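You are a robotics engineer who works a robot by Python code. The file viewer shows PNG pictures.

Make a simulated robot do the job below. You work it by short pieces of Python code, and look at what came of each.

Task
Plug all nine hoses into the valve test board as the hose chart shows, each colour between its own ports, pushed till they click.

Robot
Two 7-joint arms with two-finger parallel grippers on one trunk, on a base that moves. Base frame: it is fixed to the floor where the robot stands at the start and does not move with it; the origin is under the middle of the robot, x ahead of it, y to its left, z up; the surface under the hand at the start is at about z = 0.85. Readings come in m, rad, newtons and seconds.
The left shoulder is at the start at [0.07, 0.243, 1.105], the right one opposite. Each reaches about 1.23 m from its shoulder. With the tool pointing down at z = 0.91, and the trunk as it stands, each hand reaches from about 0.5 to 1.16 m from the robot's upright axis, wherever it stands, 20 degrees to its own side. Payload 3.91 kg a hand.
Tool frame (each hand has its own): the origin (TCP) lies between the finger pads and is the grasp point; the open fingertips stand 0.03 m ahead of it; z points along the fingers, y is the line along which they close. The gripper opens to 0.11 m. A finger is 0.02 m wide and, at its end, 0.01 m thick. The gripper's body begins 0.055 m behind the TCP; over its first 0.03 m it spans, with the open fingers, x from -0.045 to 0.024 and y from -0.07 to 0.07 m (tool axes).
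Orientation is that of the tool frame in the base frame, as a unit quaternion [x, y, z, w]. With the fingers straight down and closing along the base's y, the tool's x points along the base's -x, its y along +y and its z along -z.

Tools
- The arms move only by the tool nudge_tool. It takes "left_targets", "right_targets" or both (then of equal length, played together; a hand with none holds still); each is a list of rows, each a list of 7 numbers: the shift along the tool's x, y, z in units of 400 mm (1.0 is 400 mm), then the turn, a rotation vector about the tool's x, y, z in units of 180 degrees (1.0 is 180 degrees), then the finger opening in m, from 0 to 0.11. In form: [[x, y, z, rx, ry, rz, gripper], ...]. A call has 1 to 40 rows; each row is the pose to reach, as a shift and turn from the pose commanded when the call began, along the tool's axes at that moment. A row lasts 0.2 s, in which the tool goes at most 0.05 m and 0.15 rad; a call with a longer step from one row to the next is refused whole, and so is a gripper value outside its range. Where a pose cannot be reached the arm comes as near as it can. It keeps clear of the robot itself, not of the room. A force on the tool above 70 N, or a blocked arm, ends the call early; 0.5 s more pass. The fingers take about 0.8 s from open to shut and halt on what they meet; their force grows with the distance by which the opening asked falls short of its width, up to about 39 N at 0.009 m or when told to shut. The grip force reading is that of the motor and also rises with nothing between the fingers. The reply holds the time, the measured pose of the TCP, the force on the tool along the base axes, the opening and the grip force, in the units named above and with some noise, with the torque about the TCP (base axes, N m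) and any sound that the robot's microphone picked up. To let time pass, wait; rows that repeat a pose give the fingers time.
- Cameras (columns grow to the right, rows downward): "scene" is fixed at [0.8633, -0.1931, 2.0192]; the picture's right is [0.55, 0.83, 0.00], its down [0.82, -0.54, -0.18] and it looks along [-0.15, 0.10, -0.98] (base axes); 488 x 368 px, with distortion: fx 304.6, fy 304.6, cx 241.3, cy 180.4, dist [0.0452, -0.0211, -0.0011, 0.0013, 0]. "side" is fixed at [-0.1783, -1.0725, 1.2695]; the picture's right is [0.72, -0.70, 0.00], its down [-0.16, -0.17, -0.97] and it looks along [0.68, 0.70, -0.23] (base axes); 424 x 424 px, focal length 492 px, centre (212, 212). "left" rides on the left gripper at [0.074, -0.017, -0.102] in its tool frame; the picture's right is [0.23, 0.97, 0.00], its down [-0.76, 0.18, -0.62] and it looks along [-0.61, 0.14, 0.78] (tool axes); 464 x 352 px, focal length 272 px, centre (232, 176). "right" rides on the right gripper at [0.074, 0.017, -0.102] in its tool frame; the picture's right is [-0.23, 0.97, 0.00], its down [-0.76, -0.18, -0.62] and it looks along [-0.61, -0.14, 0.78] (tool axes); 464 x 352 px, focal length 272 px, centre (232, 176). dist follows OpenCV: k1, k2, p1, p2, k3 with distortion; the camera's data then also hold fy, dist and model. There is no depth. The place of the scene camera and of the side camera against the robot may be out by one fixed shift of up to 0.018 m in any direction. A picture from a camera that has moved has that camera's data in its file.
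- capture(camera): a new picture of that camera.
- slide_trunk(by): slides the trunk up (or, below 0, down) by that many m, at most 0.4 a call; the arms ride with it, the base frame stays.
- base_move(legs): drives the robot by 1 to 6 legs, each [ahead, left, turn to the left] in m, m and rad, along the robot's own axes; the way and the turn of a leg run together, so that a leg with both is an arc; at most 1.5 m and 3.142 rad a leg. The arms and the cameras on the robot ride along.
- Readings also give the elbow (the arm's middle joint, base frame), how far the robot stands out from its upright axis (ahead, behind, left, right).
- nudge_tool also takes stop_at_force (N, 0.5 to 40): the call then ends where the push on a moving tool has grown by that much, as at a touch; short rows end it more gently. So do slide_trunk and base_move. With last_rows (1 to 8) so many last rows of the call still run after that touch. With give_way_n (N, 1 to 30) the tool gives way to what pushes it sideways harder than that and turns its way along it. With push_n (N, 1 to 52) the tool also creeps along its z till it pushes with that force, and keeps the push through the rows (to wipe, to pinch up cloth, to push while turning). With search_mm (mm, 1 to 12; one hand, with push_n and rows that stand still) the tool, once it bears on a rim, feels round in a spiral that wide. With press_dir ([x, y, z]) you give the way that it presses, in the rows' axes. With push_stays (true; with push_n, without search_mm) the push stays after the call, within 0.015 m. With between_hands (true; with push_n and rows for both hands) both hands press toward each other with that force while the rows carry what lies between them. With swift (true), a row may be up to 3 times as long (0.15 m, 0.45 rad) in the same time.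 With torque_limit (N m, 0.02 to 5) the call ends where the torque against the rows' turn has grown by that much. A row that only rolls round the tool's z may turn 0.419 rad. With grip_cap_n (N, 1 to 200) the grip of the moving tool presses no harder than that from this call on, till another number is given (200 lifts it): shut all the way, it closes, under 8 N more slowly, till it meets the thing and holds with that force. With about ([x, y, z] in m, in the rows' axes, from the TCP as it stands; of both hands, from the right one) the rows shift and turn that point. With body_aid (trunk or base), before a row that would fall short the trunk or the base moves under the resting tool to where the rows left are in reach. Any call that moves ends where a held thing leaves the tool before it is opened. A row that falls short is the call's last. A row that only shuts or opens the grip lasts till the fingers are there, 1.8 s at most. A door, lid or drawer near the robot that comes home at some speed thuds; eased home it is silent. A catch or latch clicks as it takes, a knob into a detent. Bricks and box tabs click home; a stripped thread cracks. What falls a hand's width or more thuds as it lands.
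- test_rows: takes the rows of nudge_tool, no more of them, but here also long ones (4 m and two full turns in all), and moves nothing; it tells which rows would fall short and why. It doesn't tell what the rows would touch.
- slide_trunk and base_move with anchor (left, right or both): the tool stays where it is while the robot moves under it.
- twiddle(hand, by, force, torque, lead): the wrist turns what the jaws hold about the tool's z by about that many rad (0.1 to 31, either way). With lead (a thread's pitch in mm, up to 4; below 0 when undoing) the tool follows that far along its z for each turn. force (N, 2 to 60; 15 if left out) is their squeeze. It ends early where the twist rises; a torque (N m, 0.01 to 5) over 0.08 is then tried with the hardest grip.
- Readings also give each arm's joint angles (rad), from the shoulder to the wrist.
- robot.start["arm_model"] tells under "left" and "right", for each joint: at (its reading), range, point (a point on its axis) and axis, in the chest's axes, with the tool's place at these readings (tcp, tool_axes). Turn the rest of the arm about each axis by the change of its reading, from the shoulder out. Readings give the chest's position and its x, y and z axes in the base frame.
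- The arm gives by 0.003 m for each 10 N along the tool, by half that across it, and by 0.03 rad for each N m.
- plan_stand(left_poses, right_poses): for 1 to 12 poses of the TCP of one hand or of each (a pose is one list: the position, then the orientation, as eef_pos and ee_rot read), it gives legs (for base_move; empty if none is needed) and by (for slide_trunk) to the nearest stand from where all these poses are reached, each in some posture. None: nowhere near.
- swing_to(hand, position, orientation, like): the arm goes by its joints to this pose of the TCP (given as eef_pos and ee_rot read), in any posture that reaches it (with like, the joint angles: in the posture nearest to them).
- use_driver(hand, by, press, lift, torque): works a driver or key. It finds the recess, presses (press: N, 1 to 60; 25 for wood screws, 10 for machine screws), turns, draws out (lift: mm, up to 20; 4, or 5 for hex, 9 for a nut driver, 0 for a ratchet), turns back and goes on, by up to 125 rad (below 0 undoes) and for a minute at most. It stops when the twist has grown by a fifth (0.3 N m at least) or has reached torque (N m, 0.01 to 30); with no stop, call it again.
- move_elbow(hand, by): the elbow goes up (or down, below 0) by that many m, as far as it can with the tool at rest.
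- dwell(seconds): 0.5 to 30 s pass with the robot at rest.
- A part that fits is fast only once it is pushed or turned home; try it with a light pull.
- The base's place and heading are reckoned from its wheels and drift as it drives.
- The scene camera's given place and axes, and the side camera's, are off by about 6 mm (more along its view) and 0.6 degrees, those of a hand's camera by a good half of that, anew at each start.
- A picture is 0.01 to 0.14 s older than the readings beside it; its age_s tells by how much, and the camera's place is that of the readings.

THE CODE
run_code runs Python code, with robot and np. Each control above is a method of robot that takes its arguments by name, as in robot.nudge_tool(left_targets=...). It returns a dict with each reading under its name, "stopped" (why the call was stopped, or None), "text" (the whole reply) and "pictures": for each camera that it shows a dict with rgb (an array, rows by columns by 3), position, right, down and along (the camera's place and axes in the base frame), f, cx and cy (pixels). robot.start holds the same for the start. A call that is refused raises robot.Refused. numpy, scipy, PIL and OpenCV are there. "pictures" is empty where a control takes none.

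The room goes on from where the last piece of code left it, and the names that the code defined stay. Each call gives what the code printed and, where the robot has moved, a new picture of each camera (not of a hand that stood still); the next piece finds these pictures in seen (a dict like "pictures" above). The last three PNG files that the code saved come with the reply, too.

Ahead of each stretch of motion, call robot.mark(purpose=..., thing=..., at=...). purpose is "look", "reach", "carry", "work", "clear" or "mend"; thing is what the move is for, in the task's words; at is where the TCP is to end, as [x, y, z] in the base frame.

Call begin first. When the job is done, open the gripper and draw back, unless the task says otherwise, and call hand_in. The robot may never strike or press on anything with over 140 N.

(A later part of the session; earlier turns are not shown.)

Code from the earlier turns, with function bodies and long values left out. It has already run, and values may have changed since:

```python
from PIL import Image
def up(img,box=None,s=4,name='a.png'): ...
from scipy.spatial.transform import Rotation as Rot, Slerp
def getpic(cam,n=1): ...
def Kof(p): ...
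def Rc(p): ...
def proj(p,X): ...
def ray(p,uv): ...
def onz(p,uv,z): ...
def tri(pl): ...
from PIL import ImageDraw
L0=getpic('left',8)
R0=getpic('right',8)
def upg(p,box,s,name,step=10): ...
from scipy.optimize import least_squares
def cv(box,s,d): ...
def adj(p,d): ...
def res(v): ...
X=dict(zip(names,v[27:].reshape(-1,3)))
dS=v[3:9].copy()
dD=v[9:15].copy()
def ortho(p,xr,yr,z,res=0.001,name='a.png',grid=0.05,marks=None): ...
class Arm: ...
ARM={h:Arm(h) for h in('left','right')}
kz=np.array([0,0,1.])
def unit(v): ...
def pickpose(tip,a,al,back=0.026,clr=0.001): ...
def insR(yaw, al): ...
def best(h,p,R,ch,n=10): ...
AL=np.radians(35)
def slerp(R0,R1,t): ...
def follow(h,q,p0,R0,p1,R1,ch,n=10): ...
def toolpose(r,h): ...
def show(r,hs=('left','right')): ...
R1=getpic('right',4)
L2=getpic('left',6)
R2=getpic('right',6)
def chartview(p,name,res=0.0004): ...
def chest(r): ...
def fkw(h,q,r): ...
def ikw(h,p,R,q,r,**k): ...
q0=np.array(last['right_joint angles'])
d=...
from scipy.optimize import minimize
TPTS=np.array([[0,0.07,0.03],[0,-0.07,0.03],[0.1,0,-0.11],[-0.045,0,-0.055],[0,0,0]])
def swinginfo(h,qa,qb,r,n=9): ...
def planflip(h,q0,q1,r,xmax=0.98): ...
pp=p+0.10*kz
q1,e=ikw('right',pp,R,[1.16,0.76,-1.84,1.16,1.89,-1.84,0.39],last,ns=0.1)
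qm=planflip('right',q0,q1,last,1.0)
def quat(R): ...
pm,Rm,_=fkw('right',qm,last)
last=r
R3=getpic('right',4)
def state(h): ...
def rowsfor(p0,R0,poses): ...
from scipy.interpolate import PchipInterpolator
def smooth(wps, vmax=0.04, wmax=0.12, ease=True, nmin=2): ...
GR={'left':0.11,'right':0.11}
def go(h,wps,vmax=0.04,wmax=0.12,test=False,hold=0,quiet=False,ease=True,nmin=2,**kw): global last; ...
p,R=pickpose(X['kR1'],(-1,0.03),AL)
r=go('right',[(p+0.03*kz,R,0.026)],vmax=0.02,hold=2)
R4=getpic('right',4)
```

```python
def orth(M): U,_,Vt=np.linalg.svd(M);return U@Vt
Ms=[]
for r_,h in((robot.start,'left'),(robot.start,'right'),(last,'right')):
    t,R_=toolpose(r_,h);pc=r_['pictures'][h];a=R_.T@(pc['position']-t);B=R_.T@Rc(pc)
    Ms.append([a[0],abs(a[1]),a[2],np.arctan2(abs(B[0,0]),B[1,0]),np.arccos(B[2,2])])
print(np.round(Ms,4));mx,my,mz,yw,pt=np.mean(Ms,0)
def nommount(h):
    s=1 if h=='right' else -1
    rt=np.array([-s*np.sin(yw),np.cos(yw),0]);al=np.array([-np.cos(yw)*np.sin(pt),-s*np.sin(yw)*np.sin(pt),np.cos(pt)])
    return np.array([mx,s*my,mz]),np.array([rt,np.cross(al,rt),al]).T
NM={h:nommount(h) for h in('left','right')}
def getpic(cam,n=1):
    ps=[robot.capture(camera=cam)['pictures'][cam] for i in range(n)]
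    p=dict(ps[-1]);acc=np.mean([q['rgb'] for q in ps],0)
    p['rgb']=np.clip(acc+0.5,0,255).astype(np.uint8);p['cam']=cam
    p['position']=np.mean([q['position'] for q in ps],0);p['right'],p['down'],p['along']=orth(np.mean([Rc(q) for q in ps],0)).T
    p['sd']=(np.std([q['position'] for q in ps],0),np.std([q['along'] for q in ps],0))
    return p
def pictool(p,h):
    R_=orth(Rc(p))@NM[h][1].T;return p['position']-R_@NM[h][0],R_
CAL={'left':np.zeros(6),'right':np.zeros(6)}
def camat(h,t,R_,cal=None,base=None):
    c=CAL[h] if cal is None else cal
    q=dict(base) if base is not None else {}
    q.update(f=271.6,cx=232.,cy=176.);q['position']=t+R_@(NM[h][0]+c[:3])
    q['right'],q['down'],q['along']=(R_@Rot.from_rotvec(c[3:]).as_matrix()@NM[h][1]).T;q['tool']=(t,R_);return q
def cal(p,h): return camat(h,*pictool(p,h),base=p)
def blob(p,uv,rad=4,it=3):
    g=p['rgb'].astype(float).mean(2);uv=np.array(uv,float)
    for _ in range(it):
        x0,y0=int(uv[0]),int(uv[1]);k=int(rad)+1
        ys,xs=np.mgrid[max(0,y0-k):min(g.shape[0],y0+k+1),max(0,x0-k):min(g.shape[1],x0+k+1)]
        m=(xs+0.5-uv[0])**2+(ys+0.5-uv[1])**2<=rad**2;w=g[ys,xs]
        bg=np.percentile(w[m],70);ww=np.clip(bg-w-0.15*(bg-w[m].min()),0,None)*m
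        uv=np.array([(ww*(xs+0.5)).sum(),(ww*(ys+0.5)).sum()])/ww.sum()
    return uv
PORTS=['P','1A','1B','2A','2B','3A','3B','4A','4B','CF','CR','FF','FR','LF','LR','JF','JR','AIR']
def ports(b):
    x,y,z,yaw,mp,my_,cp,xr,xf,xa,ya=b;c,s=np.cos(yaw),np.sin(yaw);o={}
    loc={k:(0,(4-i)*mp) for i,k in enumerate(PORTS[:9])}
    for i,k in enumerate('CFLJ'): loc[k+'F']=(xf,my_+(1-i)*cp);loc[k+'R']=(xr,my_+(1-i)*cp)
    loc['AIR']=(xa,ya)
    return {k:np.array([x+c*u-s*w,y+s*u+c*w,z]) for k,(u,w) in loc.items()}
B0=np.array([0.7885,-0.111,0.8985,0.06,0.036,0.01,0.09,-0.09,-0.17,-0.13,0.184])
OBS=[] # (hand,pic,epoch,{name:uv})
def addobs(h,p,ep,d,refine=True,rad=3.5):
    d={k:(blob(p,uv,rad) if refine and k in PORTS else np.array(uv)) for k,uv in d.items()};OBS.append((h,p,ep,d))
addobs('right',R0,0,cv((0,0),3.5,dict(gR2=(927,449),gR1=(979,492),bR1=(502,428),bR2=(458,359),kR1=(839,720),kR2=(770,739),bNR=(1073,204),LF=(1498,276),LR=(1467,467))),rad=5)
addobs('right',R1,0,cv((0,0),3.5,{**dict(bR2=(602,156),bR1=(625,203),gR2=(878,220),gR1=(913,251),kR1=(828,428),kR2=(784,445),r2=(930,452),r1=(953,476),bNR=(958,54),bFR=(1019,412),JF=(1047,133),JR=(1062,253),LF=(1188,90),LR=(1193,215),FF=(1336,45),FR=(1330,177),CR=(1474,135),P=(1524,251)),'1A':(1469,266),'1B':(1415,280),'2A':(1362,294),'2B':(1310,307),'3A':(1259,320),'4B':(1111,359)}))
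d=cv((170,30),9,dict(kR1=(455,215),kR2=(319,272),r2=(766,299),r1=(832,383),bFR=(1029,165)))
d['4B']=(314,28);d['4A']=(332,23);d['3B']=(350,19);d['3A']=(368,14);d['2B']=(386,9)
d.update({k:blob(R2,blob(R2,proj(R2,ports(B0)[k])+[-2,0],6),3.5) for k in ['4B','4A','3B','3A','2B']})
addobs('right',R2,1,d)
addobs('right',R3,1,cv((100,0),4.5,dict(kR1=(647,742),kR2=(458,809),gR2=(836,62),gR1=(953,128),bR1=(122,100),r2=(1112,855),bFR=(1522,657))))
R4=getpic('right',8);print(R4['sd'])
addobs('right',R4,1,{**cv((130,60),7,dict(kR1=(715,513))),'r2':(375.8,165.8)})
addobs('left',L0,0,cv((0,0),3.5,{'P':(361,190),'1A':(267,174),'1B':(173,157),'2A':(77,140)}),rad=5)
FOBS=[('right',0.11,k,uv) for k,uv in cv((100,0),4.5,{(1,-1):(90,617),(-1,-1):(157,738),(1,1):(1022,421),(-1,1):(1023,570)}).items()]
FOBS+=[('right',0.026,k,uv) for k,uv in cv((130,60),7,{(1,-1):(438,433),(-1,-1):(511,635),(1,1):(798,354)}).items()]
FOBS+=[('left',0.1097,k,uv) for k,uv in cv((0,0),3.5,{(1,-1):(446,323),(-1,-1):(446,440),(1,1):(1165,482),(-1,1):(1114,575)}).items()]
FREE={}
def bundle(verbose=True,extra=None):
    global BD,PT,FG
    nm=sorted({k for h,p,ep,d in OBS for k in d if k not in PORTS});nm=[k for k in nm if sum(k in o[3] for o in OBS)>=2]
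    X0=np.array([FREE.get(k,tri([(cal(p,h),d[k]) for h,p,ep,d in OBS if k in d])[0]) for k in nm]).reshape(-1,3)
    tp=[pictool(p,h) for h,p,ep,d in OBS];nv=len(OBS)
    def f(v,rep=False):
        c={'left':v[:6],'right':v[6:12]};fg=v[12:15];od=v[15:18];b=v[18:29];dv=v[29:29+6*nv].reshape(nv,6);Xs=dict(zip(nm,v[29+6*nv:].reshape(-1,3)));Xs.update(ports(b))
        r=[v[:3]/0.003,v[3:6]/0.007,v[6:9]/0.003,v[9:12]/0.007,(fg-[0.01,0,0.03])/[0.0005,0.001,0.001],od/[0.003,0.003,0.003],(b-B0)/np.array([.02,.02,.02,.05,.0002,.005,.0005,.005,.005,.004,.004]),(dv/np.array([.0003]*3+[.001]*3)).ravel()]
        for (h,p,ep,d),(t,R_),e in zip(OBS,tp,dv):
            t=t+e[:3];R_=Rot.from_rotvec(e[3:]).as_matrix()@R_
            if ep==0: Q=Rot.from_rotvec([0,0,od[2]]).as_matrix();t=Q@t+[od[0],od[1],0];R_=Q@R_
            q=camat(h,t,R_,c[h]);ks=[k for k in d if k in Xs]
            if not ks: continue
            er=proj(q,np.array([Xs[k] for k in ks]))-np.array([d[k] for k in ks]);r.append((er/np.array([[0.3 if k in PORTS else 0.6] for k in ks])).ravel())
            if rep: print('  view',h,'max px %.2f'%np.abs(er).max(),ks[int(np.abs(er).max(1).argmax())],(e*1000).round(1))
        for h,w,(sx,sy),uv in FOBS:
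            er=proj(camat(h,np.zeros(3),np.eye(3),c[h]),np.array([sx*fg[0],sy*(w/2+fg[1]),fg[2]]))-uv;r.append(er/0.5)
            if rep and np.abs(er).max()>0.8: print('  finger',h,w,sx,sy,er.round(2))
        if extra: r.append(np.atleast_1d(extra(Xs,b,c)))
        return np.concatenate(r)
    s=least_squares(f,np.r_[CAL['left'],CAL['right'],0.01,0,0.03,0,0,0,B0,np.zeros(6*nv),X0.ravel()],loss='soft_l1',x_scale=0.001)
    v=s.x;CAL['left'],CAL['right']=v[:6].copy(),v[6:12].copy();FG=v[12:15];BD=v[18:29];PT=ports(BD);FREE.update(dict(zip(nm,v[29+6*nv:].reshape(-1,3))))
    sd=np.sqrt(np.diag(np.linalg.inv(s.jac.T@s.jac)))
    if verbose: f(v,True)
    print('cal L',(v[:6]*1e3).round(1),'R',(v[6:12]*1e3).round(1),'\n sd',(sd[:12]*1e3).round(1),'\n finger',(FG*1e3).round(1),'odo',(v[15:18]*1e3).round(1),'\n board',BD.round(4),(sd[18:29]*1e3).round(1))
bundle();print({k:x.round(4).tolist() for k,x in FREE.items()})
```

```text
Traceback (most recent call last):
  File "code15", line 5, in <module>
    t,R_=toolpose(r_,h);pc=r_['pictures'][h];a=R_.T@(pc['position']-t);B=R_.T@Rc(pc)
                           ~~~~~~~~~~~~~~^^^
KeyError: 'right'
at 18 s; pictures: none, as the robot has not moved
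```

```python
Ms=[]
for r_,h in((robot.start,'left'),(robot.start,'right')):
    t,R_=toolpose(r_,h);pc=r_['pictures'][h];a=R_.T@(pc['position']-t);B=R_.T@Rc(pc)
    Ms.append([a[0],abs(a[1]),a[2],np.arctan2(abs(B[0,0]),B[1,0]),np.arccos(B[2,2])])
print(np.round(Ms,4));mx,my,mz,yw,pt=np.mean(Ms,0)
def nommount(h):
    s=1 if h=='right' else -1
    rt=np.array([-s*np.sin(yw),np.cos(yw),0]);al=np.array([-np.cos(yw)*np.sin(pt),-s*np.sin(yw)*np.sin(pt),np.cos(pt)])
    return np.array([mx,s*my,mz]),np.array([rt,np.cross(al,rt),al]).T
NM={h:nommount(h) for h in('left','right')}
def getpic(cam,n=1):
    ps=[robot.capture(camera=cam)['pictures'][cam] for i in range(n)]
    p=dict(ps[-1]);acc=np.mean([q['rgb'] for q in ps],0)
    p['rgb']=np.clip(acc+0.5,0,255).astype(np.uint8);p['cam']=cam
    p['position']=np.mean([q['position'] for q in ps],0);p['right'],p['down'],p['along']=orth(np.mean([Rc(q) for q in ps],0)).T
    p['sd']=(np.std([q['position'] for q in ps],0),np.std([q['along'] for q in ps],0))
    return p
def pictool(p,h):
    R_=orth(Rc(p))@NM[h][1].T;return p['position']-R_@NM[h][0],R_
CAL={'left':np.zeros(6),'right':np.zeros(6)}
def camat(h,t,R_,cal=None,base=None):
    c=CAL[h] if cal is None else cal
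    q=dict(base) if base is not None else {}
    q.update(f=271.6,cx=232.,cy=176.);q['position']=t+R_@(NM[h][0]+c[:3])
    q['right'],q['down'],q['along']=(R_@Rot.from_rotvec(c[3:]).as_matrix()@NM[h][1]).T;q['tool']=(t,R_);return q
def cal(p,h): return camat(h,*pictool(p,h),base=p)
def blob(p,uv,rad=4,it=3):
    g=p['rgb'].astype(float).mean(2);uv=np.array(uv,float)
    for _ in range(it):
        x0,y0=int(uv[0]),int(uv[1]);k=int(rad)+1
        ys,xs=np.mgrid[max(0,y0-k):min(g.shape[0],y0+k+1),max(0,x0-k):min(g.shape[1],x0+k+1)]
        m=(xs+0.5-uv[0])**2+(ys+0.5-uv[1])**2<=rad**2;w=g[ys,xs]
        bg=np.percentile(w[m],70);ww=np.clip(bg-w-0.15*(bg-w[m].min()),0,None)*m
        uv=np.array([(ww*(xs+0.5)).sum(),(ww*(ys+0.5)).sum()])/ww.sum()
    return uv
PORTS=['P','1A','1B','2A','2B','3A','3B','4A','4B','CF','CR','FF','FR','LF','LR','JF','JR','AIR']
def ports(b):
    x,y,z,yaw,mp,my_,cp,xr,xf,xa,ya=b;c,s=np.cos(yaw),np.sin(yaw);o={}
    loc={k:(0,(4-i)*mp) for i,k in enumerate(PORTS[:9])}
    for i,k in enumerate('CFLJ'): loc[k+'F']=(xf,my_+(1-i)*cp);loc[k+'R']=(xr,my_+(1-i)*cp)
    loc['AIR']=(xa,ya)
    return {k:np.array([x+c*u-s*w,y+s*u+c*w,z]) for k,(u,w) in loc.items()}
B0=np.array([0.7885,-0.111,0.8985,0.06,0.036,0.01,0.09,-0.09,-0.17,-0.13,0.184])
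OBS=[] # (hand,pic,epoch,{name:uv})
def addobs(h,p,ep,d,refine=True,rad=3.5):
    d={k:(blob(p,uv,rad) if refine and k in PORTS else np.array(uv)) for k,uv in d.items()};OBS.append((h,p,ep,d))
addobs('right',R0,0,cv((0,0),3.5,dict(gR2=(927,449),gR1=(979,492),bR1=(502,428),bR2=(458,359),kR1=(839,720),kR2=(770,739),bNR=(1073,204),LF=(1498,276),LR=(1467,467))),rad=5)
addobs('right',R1,0,cv((0,0),3.5,{**dict(bR2=(602,156),bR1=(625,203),gR2=(878,220),gR1=(913,251),kR1=(828,428),kR2=(784,445),r2=(930,452),r1=(953,476),bNR=(958,54),bFR=(1019,412),JF=(1047,133),JR=(1062,253),LF=(1188,90),LR=(1193,215),FF=(1336,45),FR=(1330,177),CR=(1474,135),P=(1524,251)),'1A':(1469,266),'1B':(1415,280),'2A':(1362,294),'2B':(1310,307),'3A':(1259,320),'4B':(1111,359)}))
d=cv((170,30),9,dict(kR1=(455,215),kR2=(319,272),r2=(766,299),r1=(832,383),bFR=(1029,165)))
d.update({k:blob(R2,blob(R2,proj(R2,ports(B0)[k])+[-2,0],5),3.5) for k in ['4B','4A','3B','3A','2B']})
addobs('right',R2,1,d)
addobs('right',R3,1,cv((100,0),4.5,dict(kR1=(647,742),kR2=(458,809),gR2=(836,62),gR1=(953,128),bR1=(122,100),r2=(1112,855),bFR=(1522,657))))
R4=getpic('right',8);print(R4['sd'],pictool(R4,'right')[0],Rot.from_matrix(pictool(R4,'right')[1]).as_quat(),last['right_eef_pos'],last['right_ee_rot'])
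addobs('right',R4,1,{**cv((130,60),7,dict(kR1=(715,513))),'r2':(375.8,165.8)})
addobs('left',L0,0,cv((0,0),3.5,{'P':(361,190),'1A':(267,174),'1B':(173,157),'2A':(77,140)}),rad=5)
FOBS=[('right',0.11,k,uv) for k,uv in cv((100,0),4.5,{(1,-1):(90,617),(-1,-1):(157,738),(1,1):(1022,421),(-1,1):(1023,570)}).items()]
FOBS+=[('right',0.026,k,uv) for k,uv in cv((130,60),7,{(1,-1):(438,433),(-1,-1):(511,635),(1,1):(798,354)}).items()]
FOBS+=[('left',0.1097,k,uv) for k,uv in cv((0,0),3.5,{(1,-1):(446,323),(-1,-1):(446,440),(1,1):(1165,482),(-1,1):(1114,575)}).items()]
FREE={}
def bundle(verbose=True,extra=None):
    global BD,PT,FG
    nm=sorted({k for h,p,ep,d in OBS for k in d if k not in PORTS});nm=[k for k in nm if sum(k in o[3] for o in OBS)>=2]
    X0=np.array([FREE.get(k,tri([(cal(p,h),d[k]) for h,p,ep,d in OBS if k in d])[0]) for k in nm]).reshape(-1,3)
    tp=[pictool(p,h) for h,p,ep,d in OBS];nv=len(OBS)
    def f(v,rep=False):
        c={'left':v[:6],'right':v[6:12]};fg=v[12:15];od=v[15:18];b=v[18:29];dv=v[29:29+6*nv].reshape(nv,6);Xs=dict(zip(nm,v[29+6*nv:].reshape(-1,3)));Xs.update(ports(b))
        r=[v[:3]/0.003,v[3:6]/0.007,v[6:9]/0.003,v[9:12]/0.007,(fg-[0.01,0,0.03])/[0.0005,0.001,0.001],od/[0.003,0.003,0.003],(b-B0)/np.array([.02,.02,.02,.05,.0002,.005,.0005,.005,.005,.004,.004]),(dv/np.array([.0003]*3+[.001]*3)).ravel()]
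        for (h,p,ep,d),(t,R_),e in zip(OBS,tp,dv):
            t=t+e[:3];R_=Rot.from_rotvec(e[3:]).as_matrix()@R_
            if ep==0: Q=Rot.from_rotvec([0,0,od[2]]).as_matrix();t=Q@t+[od[0],od[1],0];R_=Q@R_
            q=camat(h,t,R_,c[h]);ks=[k for k in d if k in Xs]
            if not ks: continue
            er=proj(q,np.array([Xs[k] for k in ks]))-np.array([d[k] for k in ks]);r.append((er/np.array([[0.3 if k in PORTS else 0.6] for k in ks])).ravel())
            if rep: print('  view',h,'max px %.2f'%np.abs(er).max(),ks[int(np.abs(er).max(1).argmax())],(e*1000).round(1))
        for h,w,(sx,sy),uv in FOBS:
            er=proj(camat(h,np.zeros(3),np.eye(3),c[h]),np.array([sx*fg[0],sy*(w/2+fg[1]),fg[2]]))-uv;r.append(er/0.5)
            if rep and np.abs(er).max()>0.8: print('  finger',h,w,sx,sy,er.round(2))
        if extra: r.append(np.atleast_1d(extra(Xs,b,c)))
        return np.concatenate(r)
    s=least_squares(f,np.r_[CAL['left'],CAL['right'],0.01,0,0.03,0,0,0,B0,np.zeros(6*nv),X0.ravel()],loss='soft_l1',x_scale=0.001)
    v=s.x;CAL['left'],CAL['right']=v[:6].copy(),v[6:12].copy();FG=v[12:15];BD=v[18:29];PT=ports(BD);FREE.update(dict(zip(nm,v[29+6*nv:].reshape(-1,3))))
    sd=np.sqrt(np.diag(np.linalg.inv(s.jac.T@s.jac)))
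    if verbose: f(v,True)
    print('cal L',(v[:6]*1e3).round(1),'R',(v[6:12]*1e3).round(1),'\n sd',(sd[:12]*1e3).round(1),'\n finger',(FG*1e3).round(1),'odo',(v[15:18]*1e3).round(1),'\n board',BD.round(4),(sd[18:29]*1e3).round(1))
bundle();print({k:x.round(4).tolist() for k,x in FREE.items()})
```

```text
[[ 0.0744  0.0174 -0.1019  0.229   0.6712]
 [ 0.0745  0.0172 -0.1013  0.2292  0.6753]]
(array([1.11022302e-16, 5.55111512e-17, 0.00000000e+00]), array([0.00000000e+00, 2.77555756e-17, 0.00000000e+00])) [ 0.86721399 -0.47947509  0.90928554] [ 0.01540713  0.88804105  0.00538181 -0.45947443] [0.8673, -0.4802, 0.9085] [0.015, 0.887, 0.005, -0.461]
  view right max px 0.28 bR1 [ 0.1 -0.   0.  -0.  -0.2 -0.2]
  view right max px 0.53 gR2 [-0.1  0.   0.   0.2  0.5  0.1]
  view right max px 0.20 bFR [ 0.  -0.  -0.  -0.1 -0.2  0.1]
  view right max px 0.99 r2 [ 0.2  0.  -0.  -0.1 -0.2 -0.1]
  view right max px 0.45 r2 [-0.2 -0.   0.   0.   0.1  0.1]
  view left max px 0.10 2A [ 0.   0.  -0.   0.1 -0.  -0.1]
cal L [-2.2  0.2 -0.2 -0.9 -1.3 -5.1] R [-3.6  3.7  0.8 -2.7 -2.3 -6.7] 
 sd [0.7 0.7 1.  3.4 4.3 2.7 0.5 0.3 0.9 1.4 1.8 2. ] 
 finger [ 9.5  0.9 29.9] odo [-1.4  0.6 -1.5] 
 board [ 0.7919 -0.1085  0.899   0.0582  0.0359  0.01    0.0899 -0.0899 -0.1698
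 -0.13    0.184 ] [1.3 0.8 1.6 3.1 0.1 0.4 0.3 0.5 0.6 4.  4. ]
{'bFR': [0.8488, -0.3193, 0.8626], 'bNR': [0.5798, -0.3362, 0.8638], 'bR1': [0.6208, -0.5836, 0.8562], 'bR2': [0.5865, -0.5874, 0.8586], 'gR1': [0.7001, -0.384, 0.8574], 'gR2': [0.6728, -0.4045, 0.8569], 'kR1': [0.8284, -0.4773, 0.858], 'kR2': [0.8343, -0.5181, 0.8586], 'r1': [0.8955, -0.3812, 0.8625], 'r2': [0.87, -0.396, 0.8577]}
at 18 s; pictures: none, as the robot has not moved
```

```python
from scipy.ndimage import map_coordinates
# profile: (distance from tip, radius)
PROF=dict(pin=0.0085,rp=0.0025,col=0.016,body=0.038,tail=0.045,rb=0.0065,rt=0.003)
def plugcontour(tip,a,campos,pr=None):
    pr=pr or PROF;v=unit(campos-(tip-0.02*a));n=unit(np.cross(a,v));m=np.cross(n,a);ap=unit(a-(a@v)*v)
    P=[];N=[];W=[]
    def add(p,nn,w): P.append(p);N.append(nn);W.append(w)
    for sg in(1,-1):
        for s in np.linspace(pr['pin']+0.001,pr['body']-0.001,14): add(tip-s*a+sg*pr['rb']*n,sg*n,1)
        for s in np.linspace(0.003,pr['pin']-0.003,3): add(tip-s*a+sg*pr['rp']*n,sg*n,1)
        for u in (0.3,0.6): add(tip-(pr['body']+u*(pr['tail']-pr['body']))*a+sg*(pr['rb']+u*(pr['rt']-pr['rb']))*n,unit(sg*n-0.5*a),1)
    for th in np.linspace(-1.1,1.1,5): dd=np.cos(th)*ap+np.sin(th)*n;add(tip-pr['rp']*a+pr['rp']*dd,dd,1.5)
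    for th in np.linspace(-1.0,1.0,7): add(tip-pr['col']*a+pr['rb']*(np.cos(th)*m+np.sin(th)*n),ap,1.5)
    sg=-1 if a@v>0 else 1
    for th in(-1.1,-0.8,0.8,1.1): add(tip-pr['pin']*a+pr['rb']*(sg*np.cos(th)*m+np.sin(th)*n),ap,1)
    return np.array(P),np.array(N),np.array(W,float)
def samp(img,uv): return np.stack([map_coordinates(img[...,c],[uv[...,1]-0.5,uv[...,0]-0.5],order=1,mode='nearest') for c in range(3)],-1)
def plugscore(pc,img,tip,a,d=0.9,pr=None):
    P,N,W=plugcontour(tip,a,pc['position'],pr);uv=proj(pc,P);nn=proj(pc,P+1e-4*N)-uv;nn/=np.linalg.norm(nn,axis=1,keepdims=True)
    df=np.linalg.norm(samp(img,uv+d*nn)-samp(img,uv-d*nn),axis=1)
    return (W*np.sqrt(df+4)).sum()/W.sum()
ZP=0.8575
def avec(yaw,pitch=0): return np.array([np.cos(yaw)*np.cos(pitch),np.sin(yaw)*np.cos(pitch),np.sin(pitch)])
def fitplug(pc,tip,yaw,rng_=0.006,ry=0.15,z=None):
    z=ZP if z is None else z;img=pc['rgb'].astype(float);c0=np.array([tip[0],tip[1],z])-0.022*avec(yaw)
    mk=lambda v:(c0+[v[0]*1e-3,v[1]*1e-3,0]+0.022*avec(yaw+v[2]*0.04),avec(yaw+v[2]*0.04))
    g=np.arange(-rng_*1e3,rng_*1e3+0.1,1.5);cands=[]
    for k in np.arange(-ry,ry+0.01,0.1)/0.04:
        P,N,W=plugcontour(*mk([0,0,k]),pc['position']);uv=proj(pc,P);nn=proj(pc,P+1e-4*N)-uv;nn/=np.linalg.norm(nn,axis=1,keepdims=True)
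        off=np.array([[i,j,0] for i in g for j in g])*1e-3;uv=proj(pc,P[None]+off[:,None])
        sc=(np.sqrt(np.linalg.norm(samp(img,uv+1.6*nn)-samp(img,uv-1.6*nn),axis=2)+4)*W).sum(1)
        for i in np.argsort(-sc)[:2]: cands.append((sc[i],[off[i,0]*1e3,off[i,1]*1e3,k]))
    cands.sort(key=lambda t:-t[0]);bs=None
    for _,v0 in cands[:4]:
        v0=np.array(v0);s=minimize(lambda v:-plugscore(pc,img,*mk(v)),v0,method='Nelder-Mead',options=dict(initial_simplex=np.vstack([v0,v0+0.7*np.eye(3)]),xatol=0.03,fatol=1e-3))
        if bs is None or s.fun<bs.fun: bs=s
    t,a=mk(bs.x);return t,yaw+bs.x[2]*0.04,-bs.fun
def overlay(pc,pts,ctr,half=(60,50),s=6,name='a.png',pts2=None):
    box=(int(ctr[0]-half[0]),int(ctr[1]-half[1]),int(ctr[0]+half[0]),int(ctr[1]+half[1]));im=upg(pc,box,s,None,20);d=ImageDraw.Draw(im)
    for P_,col in((pts,(255,0,255)),(pts2,(0,255,0))):
        if P_ is None: continue
        for u,w in proj(pc,np.array(P_)): x=(u-box[0])*s;y=(w-box[1])*s;d.ellipse([x-1.3,y-1.3,x+1.3,y+1.3],fill=col)
    if name: im.save(name)
    return im
pc=cal(R4,'right');tip,yaw,sc=fitplug(pc,FREE['kR1']-[0.0027,0,0],np.pi);print(tip,np.degrees(yaw),sc)
overlay(pc,plugcontour(tip,avec(yaw),pc['position'])[0],proj(pc,tip-0.022*avec(yaw)),(40,42),9)
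pc3=cal(R3,'right');print(fitplug(pc3,tip,np.pi))
```

```text
[ 0.82742954 -0.47747266  0.8575    ] 178.26455614000554 7.9573327046937745
(array([ 0.82655837, -0.47637543,  0.8575    ]), np.float64(3.0508390793801143), np.float64(9.233278434801289))
at 18 s; pictures: a.png
```

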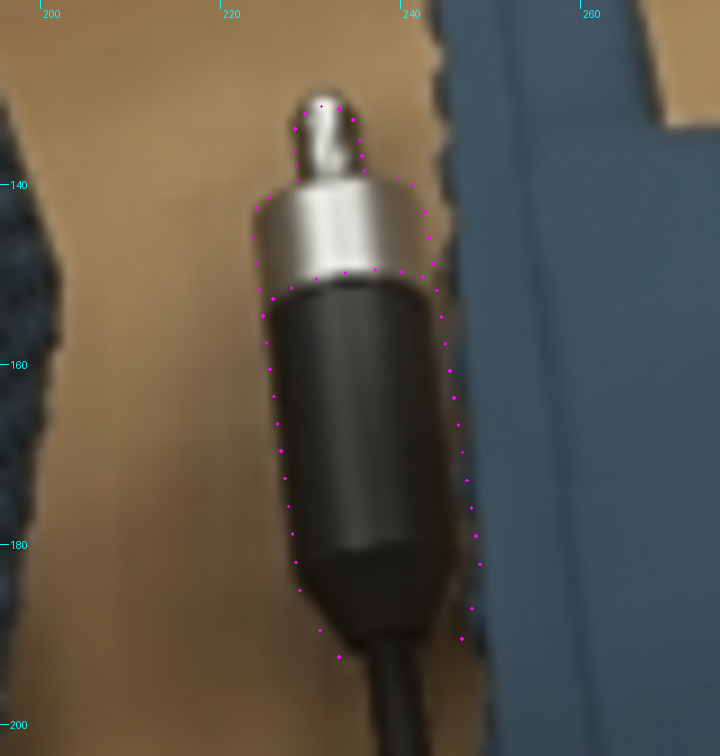

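```python
PROF.update(rb=0.006,pin=0.0093,col=0.017,body=0.0375,tail=0.043)
ZP=0.857
cases=[(pc,FREE['kR1'],np.pi-0.05),(pc3,FREE['kR1'],np.pi-0.05),(pc3,FREE['gR1'],2.2),(pc3,FREE['gR2'],2.2),(pc,FREE['r2'],2.05)]
fits=[fitplug(c,t+0.0025*avec(y),y) for c,t,y in cases];print([(t.round(4),round(np.degrees(y),1),round(s,1)) for t,y,s in fits])
keys=['pin','rp','col','body','tail','rb']
def cost(v):
    pr=dict(PROF);pr.update({k:PROF[k]+v[i]*1e-3 for i,k in enumerate(keys)})
    return -sum(plugscore(c,c['rgb'].astype(float),t+np.r_[v[6+3*j:8+3*j],0]*1e-3,avec(y+0.04*v[8+3*j]),pr=pr) for j,((c,_,_),(t,y,_)) in enumerate(zip(cases,fits)))
s=minimize(cost,np.zeros(21),method='Powell',bounds=[(-1.5,1.5)]*21);PROF.update({k:round(PROF[k]+s.x[i]*1e-3,4) for i,k in enumerate(keys)});print(PROF)
fits=[fitplug(c,t+0.0025*avec(y),y) for c,t,y in cases];print([(t.round(4),round(np.degrees(y),1),round(s,1)) for t,y,s in fits])
ims=[overlay(c,plugcontour(t,avec(y),c['position'])[0],proj(c,t-0.022*avec(y)),(36,38),6,None) for (c,_,_),(t,y,_) in zip(cases,fits)]
def hcat(ims,name):
    W_=Image.new('RGB',(sum(i.width for i in ims),max(i.height for i in ims)));x=0
    for i in ims: W_.paste(i,(x,0));x+=i.width
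    W_.save(name)
hcat([ims[0],ims[2],ims[4]],'a.png')
```

```text
[(array([ 0.8261, -0.4774,  0.857 ]), np.float64(176.7), np.float64(8.8)), (array([ 0.8255, -0.4782,  0.857 ]), np.float64(178.7), np.float64(9.5)), (array([ 0.6988, -0.3816,  0.857 ]), np.float64(126.5), np.float64(7.8)), (array([ 0.6718, -0.4021,  0.857 ]), np.float64(126.7), np.float64(8.0)), (array([ 0.8685, -0.3934,  0.857 ]), np.float64(116.5), np.float64(7.0))]
{'pin': np.float64(0.0089), 'rp': np.float64(0.0025), 'col': np.float64(0.0168), 'body': np.float64(0.0372), 'tail': np.float64(0.042), 'rb': np.float64(0.0061), 'rt': 0.003}
[(array([ 0.8264, -0.4774,  0.857 ]), np.float64(176.7), np.float64(8.8)), (array([ 0.8257, -0.4781,  0.857 ]), np.float64(178.6), np.float64(9.6)), (array([ 0.699 , -0.3817,  0.857 ]), np.float64(126.2), np.float64(7.9)), (array([ 0.6721, -0.4022,  0.857 ]), np.float64(126.2), np.float64(8.1)), (array([ 0.8685, -0.3936,  0.857 ]), np.float64(116.8), np.float64(7.1))]
at 18 s; pictures: a.png
```

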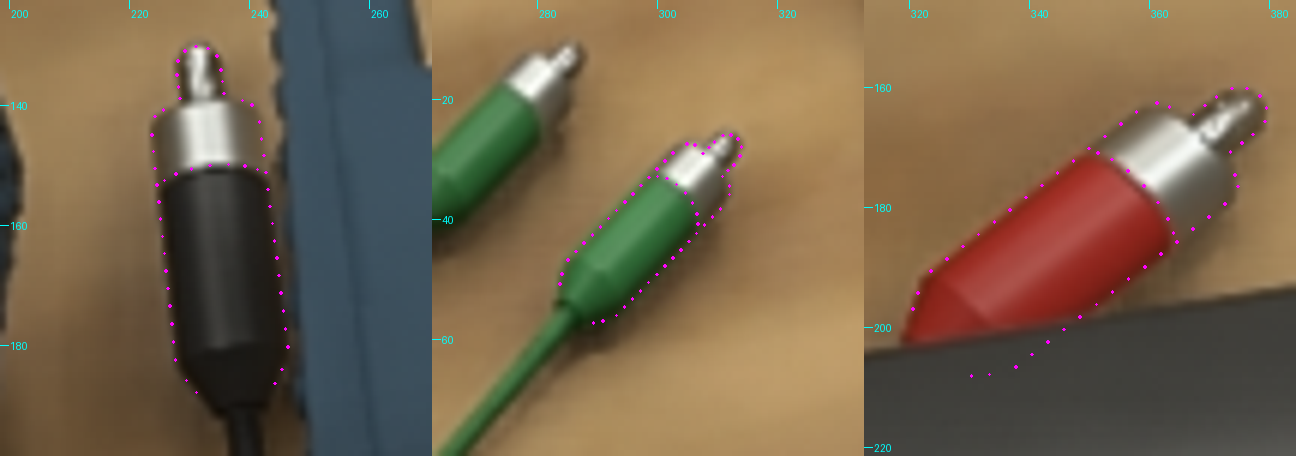

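```python
def run(h,poses,quiet=False,**kw):
    global last
    p0,R0=state(h);r=robot.nudge_tool(**{h+'_targets':rowsfor(p0,R0,poses)},**kw);last=r;GR[h]=poses[-1][2]
    if not quiet:
        show(r,[h]);t,Rr=state(h);print('  err mm',((t-poses[-1][0])*1000).round(1),'deg',np.degrees(Rot.from_matrix(Rr@poses[-1][1].T).as_rotvec()).round(2),'M',r[h+'_moment'])
        ex=[l for l in r['text'].split('\n') if not l.startswith(('left_','right_','t:','trunk travel','robot x','stands out','chest','right joints allow','left joints allow'))]
        if ex: print('  ',ex)
    return r
tip=np.array([0.8262,-0.4776,ZP]);yaw=np.radians(177.5)
p,R=pickpose(tip,avec(yaw),AL,back=0.026,clr=0.0)
robot.mark(purpose='reach',thing='black hose',at=p.round(3).tolist())
poses=smooth([(*state('right'),0.026),(p+0.012*kz,R,0.026),(p+0.004*kz,R,0.026)],vmax=0.006,ease=False)+[(p+d*1e-3*kz,R,0.026) for d in(3,2,1.2,0.5,-0.2,-0.9,-1.6,-2.3,-3,-3.7)]
r=run('right',poses,stop_at_force=3)
t,Rr=state('right');print('corner',t+Rr@[-0.01,0,0.03])
```

```text
t=21.5 stopped=stopped in row 14 (right hand): the force on the tool changed by as much as was asked; the commanded pose now lies on the row's line, as far along as the tool got
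 right p=[ 0.872  -0.4796  0.8745] F=[-0.5 -0.4 -1. ] w=0.0260 gf=0.0 q=[ 1.21  0.78 -1.92  1.13  1.94 -1.8   0.35] elb=[ 0.64 -0.6   1.3 ]
  err mm [ 1.  -0.   1.8] deg [-0.09 -0.07  0.09] M [0.01, 0.01, -0.01]
   ["stopped in row 14 (right hand): the force on the tool changed by as much as was asked; the commanded pose now lies on the row's line, as far along as the tool got"]
corner [ 0.85321048 -0.47884936  0.84907579]
at 21 s; pictures: scene, right, side
```

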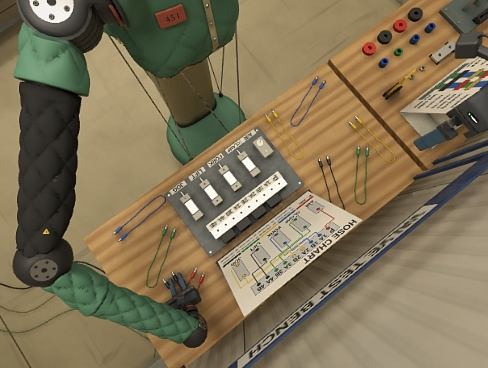

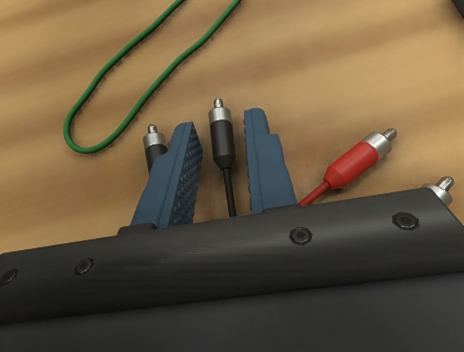

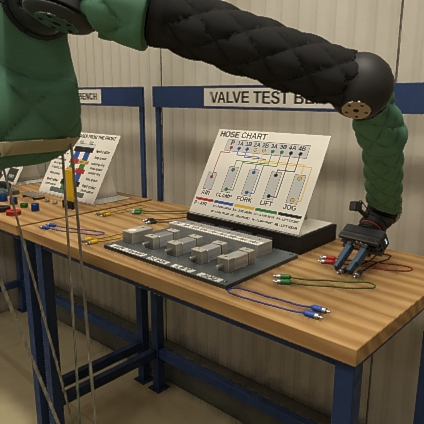

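```python
R5=getpic('right',4);pc=cal(R5,'right');print(pc['tool'][0],fitplug(pc,tip,yaw,0.003,z=0.856))
t,Rr=state('right')
r=run('right',[(t+0.0004*kz,Rr,0.0)]*1+[(t+0.0004*kz,Rr,0.0)]*4)
R6=getpic('right',4);pc=cal(R6,'right');tp_,yw_,sc=fitplug(pc,tip,yaw,0.003,z=0.856);print(tp_,np.degrees(yw_),sc)
t,Rr=pc['tool'];print('tool',t,'tip in tool',Rr.T@(tp_-t),Rr.T@avec(yw_))
overlay(pc,plugcontour(tp_,avec(yw_),pc['position'])[0],proj(pc,tp_-0.022*avec(yw_)),(55,50),7)
```

```text
[ 0.87225796 -0.47968392  0.87551189] (array([ 0.82541362, -0.47842911,  0.856     ]), np.float64(3.08980914435179), np.float64(8.46737179087978))
t=22.8 stopped=None
 right p=[ 0.8724 -0.4799  0.8745] F=[0.3 0.5 0.1] w=0.0116 gf=39.0 q=[ 1.21  0.78 -1.92  1.13  1.94 -1.8   0.35] elb=[ 0.64 -0.6   1.3 ]
  err mm [ 0.4 -0.3 -0.4] deg [0.  0.1 0. ] M [0.02, 0.02, -0.01]
[ 0.82579157 -0.47666408  0.856     ] 168.0044832405572 6.905705350059183
tool [ 0.87264594 -0.47993284  0.8755305 ] tip in tool [0.01083421 0.00140341 0.04968005] [0.56416539 0.16780629 0.80842962]
at 23 s; pictures: scene, right, side, a.png
```

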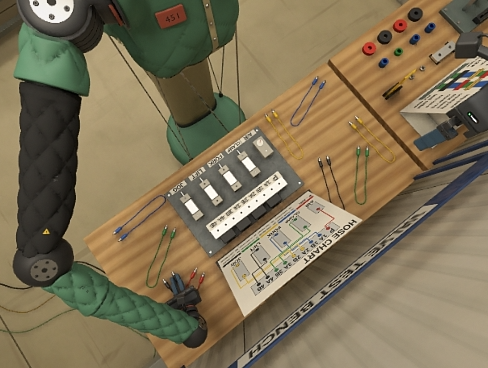

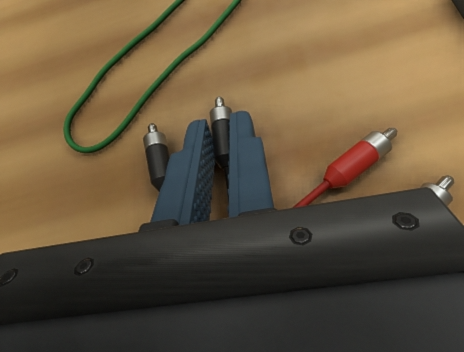

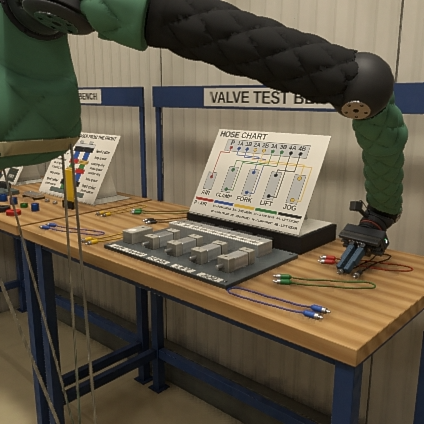

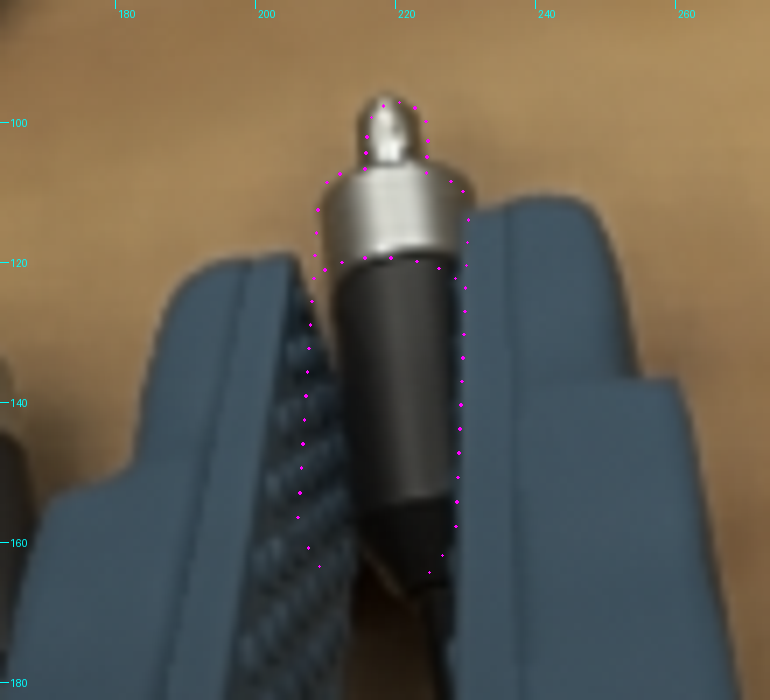

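```python
def mountof(r_,pc,h):
    t,R_=toolpose(r_,h);a=R_.T@(pc['position']-t);B=R_.T@orth(Rc(pc))
    return np.r_[a*1e3,np.arctan2(abs(B[0,0]),B[1,0])*1e3,np.arccos(B[2,2])*1e3,B[2,0]*1e3].round(1)
print(mountof(robot.start,robot.start['pictures']['right'],'right'),mountof(robot.start,R0,'right'),mountof(last,R6,'right'),mountof(last,seen['right'],'right'))
Lx=getpic('left')
print(mountof(robot.start,robot.start['pictures']['left'],'left'),mountof(robot.start,L0,'left'),mountof(last,Lx,'left'))
print(mountof({'right_eef_pos':[0.8673, -0.4802, 0.9085],'right_ee_rot':[0.015, 0.887, 0.005, -0.461]},R4,'right'),mountof({'right_eef_pos':[0.8673,-0.4783,0.9772],'right_ee_rot':[0.013, 0.887, 0.009, -0.462]},R3,'right'),
 mountof({'right_eef_pos':[0.7253, -0.4333, 1.4829],'right_ee_rot':[0.001, 1.0, 0.001, -0.001]},R2,'right'),mountof({'left_eef_pos':[0.9041, 0.2028, 1.5564],'left_ee_rot':[-0.001, 1.0, 0.001, 0.0]},L2,'left'))
```

```text
[  74.5   17.2 -101.3  229.2  675.3    0. ] [  74.5   17.2 -101.3  229.2  675.3    0. ] [  75.    17.4 -102.5  229.1  672.1    1.8] [  75.    17.4 -102.5  229.1  672.1    1.8]
[ 7.440e+01 -1.740e+01 -1.019e+02  2.291e+02  6.711e+02  3.000e-01] [ 7.440e+01 -1.740e+01 -1.019e+02  2.291e+02  6.711e+02  3.000e-01] [  73.1  -17.9 -101.7  227.   671.    -1.8]
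[  75.5   18.  -101.7  229.4  676.6   -1.9] [  75.4   16.7 -101.3  228.6  674.5   -1.5] [ 7.590e+01  1.800e+01 -1.016e+02  2.263e+02  6.726e+02 -3.000e-01] [  71.9  -17.2 -102.1  226.7  669.1    1.1]
at 23 s; pictures: none, as the robot has not moved
```

```python
ZT=0.850;ZP=0.856
def state(h): return pictool(robot.capture(camera=h)['pictures'][h],h)
tipk=['bR1','gR1','gR2','kR1','kR2','r2']
zc=lambda Xs,b,c:[(Xs[k][2]-ZP)/0.0007 for k in tipk]
OBS.append(('right',R5,1,{'kR2':np.array([152.3,128.3]),'r2':np.array([392.0,132.8])}))
bundle(extra=zc)
AT=np.array([np.sin(AL),0,np.cos(AL)])
# rough clearance check of the hand against bench, blocks, chart and banner
HP=[[x,y,z] for x in(-0.024,0.024) for y in(-0.07,0,0.07) for z in(-0.055,-0.085,-0.12)]+[[-0.045,y,z] for y in(-0.03,0.03) for z in(-0.055,-0.085,-0.12)]
HP+=[[0.074+dx,y,-0.102+dz] for dx,dz in((-0.015,0.012),(0.018,-0.005),(0.035,-0.03)) for y in(-0.04,0.04)]+[[0.055*np.cos(a),0.055*np.sin(a),z] for a in np.arange(8)*np.pi/4 for z in(-0.17,-0.21)]+[[0,0,-0.25]]
HP=np.array(HP)
def boardloc(P):
    c,s=np.cos(BD[3]),np.sin(BD[3]);d=P-[BD[0],BD[1],0];return np.stack([c*d[...,0]+s*d[...,1],-s*d[...,0]+c*d[...,1],d[...,2]],-1)
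def sdbox(P,lo,hi):
    d=np.maximum(np.array(lo)-P,P-np.array(hi));return np.linalg.norm(np.maximum(d,0),axis=-1)+np.minimum(d.max(-1),0)
DONE=[]
def clear(p,R):
    P=p+HP@R.T;B=boardloc(P);o={'bench':P[:,2].min()-ZT,'plate':sdbox(B,(-0.235,-0.23,0.8),(0.06,0.23,0.862)).min(),'manifold':sdbox(B,(-0.045,-0.17,0.8),(0.05,0.17,0.898)).min(),'air':sdbox(B,(-0.19,0.162,0.8),(-0.11,0.206,0.898)).min()}
    o['cyl']=min(sdbox(B,(-0.185,y-0.018,0.8),(-0.077,y+0.018,0.898)).min() for y in(0.1,0.01,-0.08,-0.17))
    ch_=np.maximum(sdbox(B,(0.075,-0.22,0.8),(0.27,0.22,1.17)),((B[:,2]-0.902)*0.5-(B[:,0]-0.085)*0.866));o['chart']=ch_.min()
    o['banner']=sdbox(B,(0.285,-0.7,1.22),(0.5,0.8,1.32)).min();o['wall']=0.34-B[:,0].max()
    for k in DONE: o['plug'+k]=sdbox(P,PT[k]-[0.007,0.007,0],PT[k]+[0.007,0.007,0.036]).min()
    return o
def chk(h,wps,**k):
    ps=smooth([(*state(h),GR[h])]+wps,**k);o={}
    for p,R,g in ps:
        for a,b in clear(p,R).items(): o[a]=min(o.get(a,9),b)
    print('clear',{a:round(float(b),3) for a,b in o.items() if b<0.04});return o
def fitheld(pc,tt0=None,show_=None):
    # plug in tool frame: lies in the plane of the bench at the grasp; free: axial, side, small yaw
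    t,R_=pc['tool'];img=pc['rgb'].astype(float);c=camat(pc['cam'],np.zeros(3),np.eye(3));c['rgb']=pc['rgb'];sg=1 if pc['cam']=='right' else -1
    ey=np.array([0,1.,0])
    def mk(v): a=unit(AT+v[2]*0.02*ey);return tt0+v[0]*1e-3*AT+v[1]*1e-3*ey,a
    def cont(v):
        tp,a=mk(v);P,N,W=plugcontour(tp,a,c['position']);s=(tp-P)@a;side=(P-tp)@ey*sg
        m=(s<0.0125)|((side<0.003)&(s<0.024));return P[m],N[m],W[m]
    def sc(v):
        P,N,W=cont(v);uv=proj(c,P);nn=proj(c,P+1e-4*N)-uv;nn/=np.linalg.norm(nn,axis=1,keepdims=True)
        return (W*np.sqrt(np.linalg.norm(samp(img,uv+0.9*nn)-samp(img,uv-0.9*nn),axis=1)+4)).sum()/W.sum()-0.15*v[2]**2
    g=sorted([(-sc([i,j,0]),i,j) for i in np.arange(-5,5.1,0.5) for j in np.arange(-1.5,1.6,0.5)])[0];v0=np.array([g[1],g[2],0.])
    s=minimize(lambda v:-sc(v),v0,method='Nelder-Mead',options=dict(initial_simplex=np.vstack([v0,v0+0.4*np.eye(3)]),xatol=0.02,fatol=1e-3))
    tp,a=mk(s.x)
    if show_: overlay(c,cont(s.x)[0],proj(c,tp-0.012*a),(40,35),7,show_)
    return tp,a,-s.fun
pc=cal(R6,'right');t,Rr=pc['tool'];tt0=Rr.T@(np.array([0.8255,-0.478,ZP])-t);tt0[1]=0
TT,aa,sc=fitheld(pc,tt0,'a.png');print(tt0,TT,aa,sc)
def tipwp(tip,R,g=0.0): return (np.array(tip)-R@TT,R,g)
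Ri=insR(BD[3],AL);port=PT['4B']
wps=[(t+[-0.005,0.005,0.05],Rr,0),tipwp([0.80,-0.37,0.975],slerp(Rr,Ri,0.55)),tipwp(port+[0,-0.005,0.045],Ri),tipwp(port+[0,0,0.015],Ri)]
chk('right',wps);rt=go('right',wps,test=True)
```

```text
view right max px 0.36 kR2 [-0.  -0.  -0.  -0.1  0.1 -0.1]
  view right max px 0.60 kR2 [-0.   0.   0.   0.4 -0.   0.1]
  view right max px 0.27 bFR [-0.  -0.  -0.  -0.1  0.1  0.2]
  view right max px 0.56 r2 [ 0.2 -0.1 -0.1 -0.2 -0.2 -0. ]
  view right max px 0.91 r2 [-0.3 -0.1 -0.  -0.1  0.1  0.2]
  view left max px 0.13 2A [ 0.  -0.  -0.   0.1  0.  -0.1]
  view right max px 0.31 r2 [ 0.1  0.3 -0.   0.1 -0.  -0.2]
cal L [-2.4  0.1  0.1 -1.2 -0.9 -5.1] R [-3.9  3.8  1.1 -2.3 -0.6 -5.6] 
 sd [0.7 0.6 0.9 3.3 4.2 2.7 0.4 0.3 0.9 1.4 1.3 2. ] 
 finger [ 9.5  0.8 30.2] odo [-2.1  1.  -1.8] 
 board [ 0.7912 -0.1086  0.8979  0.057   0.036   0.01    0.0899 -0.0899 -0.1698
 -0.13    0.184 ] [1.1 0.8 1.4 3.1 0.1 0.4 0.3 0.5 0.5 4.  4. ]
[0.01096708 0.         0.04987621] [0.01113872 0.0003377  0.05012134] [0.57355668 0.00829966 0.81912383] 8.993604467783086
clear {}
test 17 every row is in reach
at 23 s; pictures: scene, side, a.png
```

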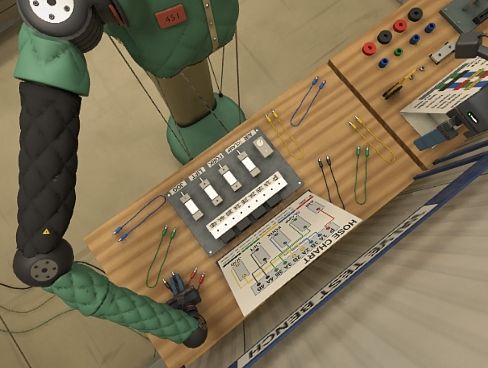

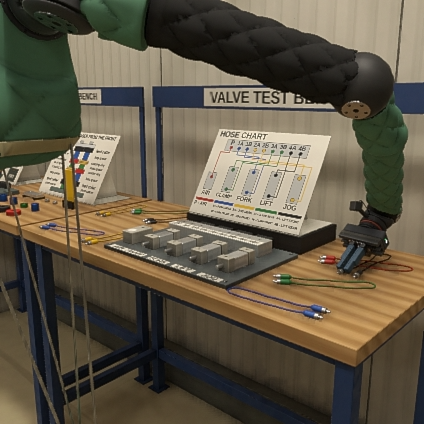

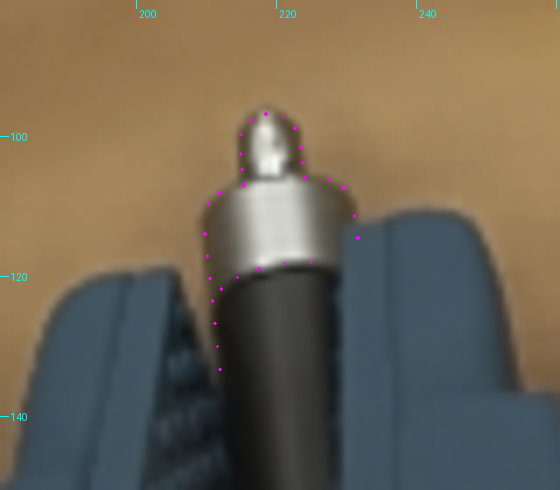

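```python
robot.mark(purpose='carry',thing='black hose',at=wps[-1][0].round(3).tolist())
r=go('right',wps)
R7=getpic('right',4);pc=cal(R7,'right');t,Rr=pc['tool']
print(fitheld(pc,TT),'tip-port',((t+Rr@TT-port)*1e3).round(1))
overlay(pc,list(PT.values())+[t+Rr@TT],(232,120),(232,120),3.5,'a.png')
```

```text
t=27.2 stopped=None
 right p=[ 0.781  -0.2558  0.9617] F=[ 0.4 -0.2 -0.4] w=0.0110 gf=38.7 q=[ 1.13  1.06 -1.87  2.24  0.27 -1.1   1.56] elb=[ 0.52 -0.7   1.32]
  err mm [ 2.  -0.8  1.7] deg [ 0.15 -0.05 -0.15]
   ["right joints allow a turn about the tool's z of: [3.142, -5.061]"]
(array([ 1.15316113e-02, -5.16176655e-05,  5.06824490e-02]), array([0.57357617, 0.0009682 , 0.81915166]), np.float64(7.043752663817832)) tip-port [ 2.  -0.7 16.7]
at 27 s; pictures: scene, right, side, a.png
```

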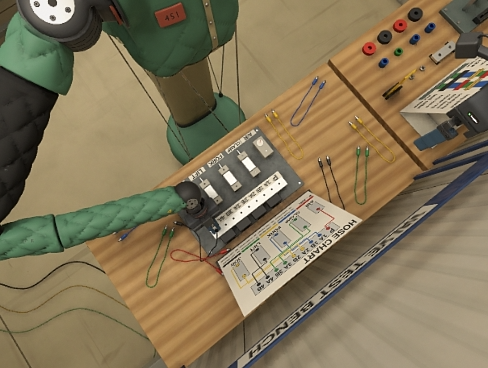

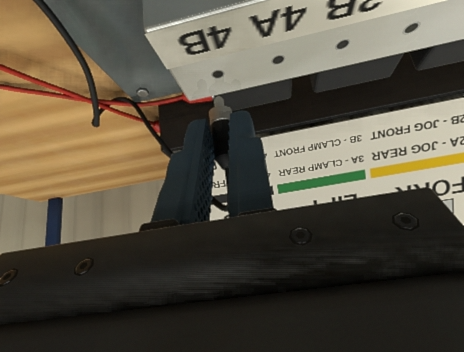

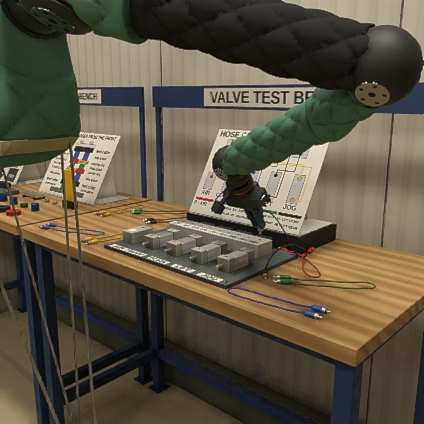

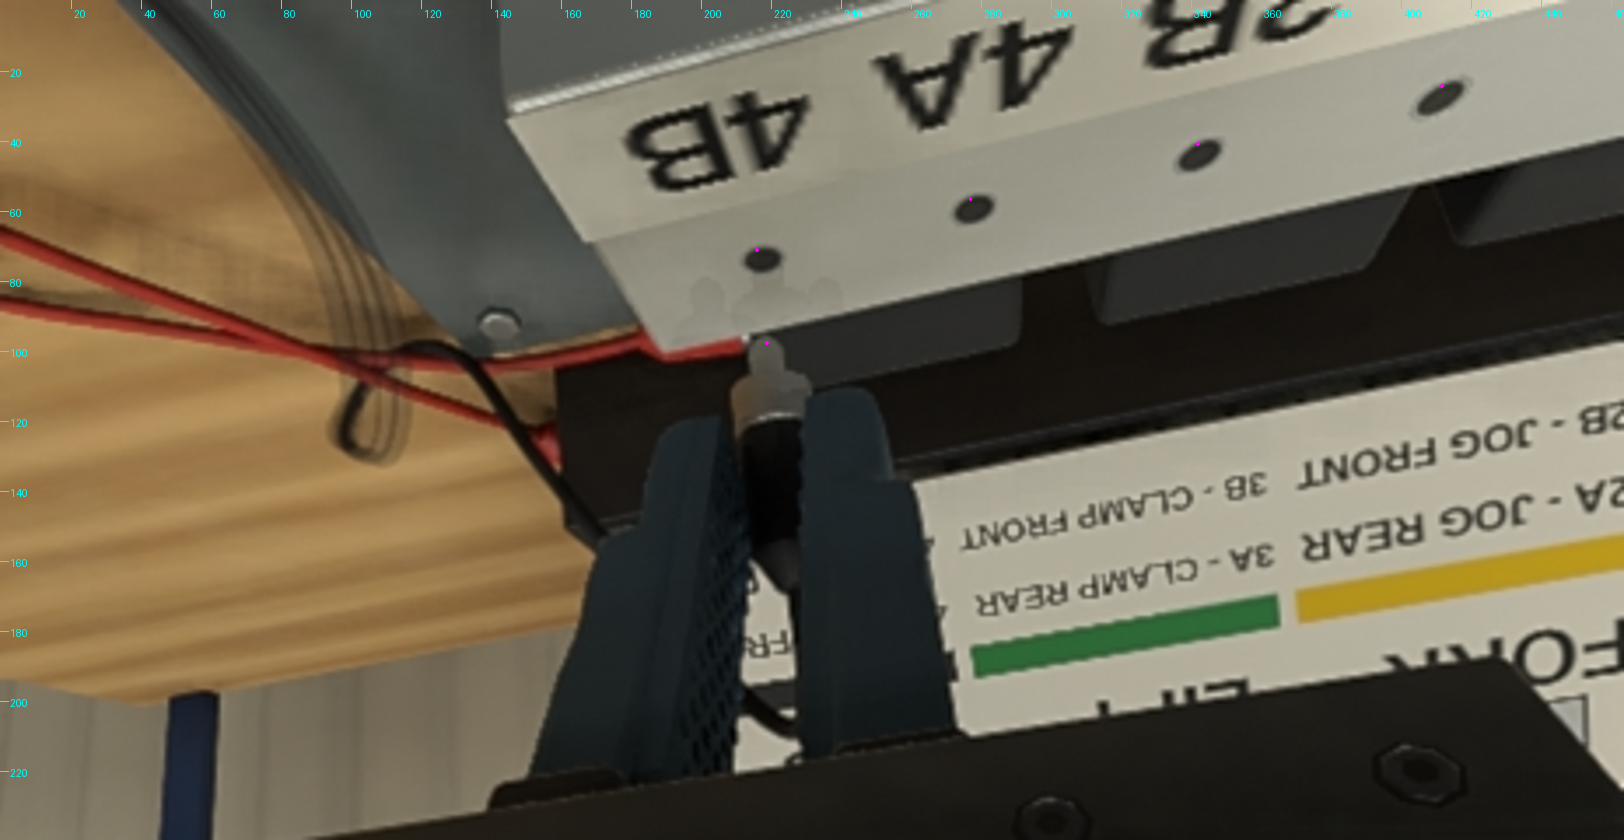

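```python
S2=getpic('scene',1);D2=getpic('side',1);R8=getpic('right',1)
Sa=adj(S2,dS);Da=adj(D2,dD)
ortho(Sa,(0.55,1.05),(-0.68,-0.15),0.855,0.0005,'a.png')
upg(D2,(220,180,400,320),7,'b.png');upg(R8,(0,0,300,230),4,'c.png',20)
```

```text
at 28 s; pictures: a.png, b.png, c.png
```

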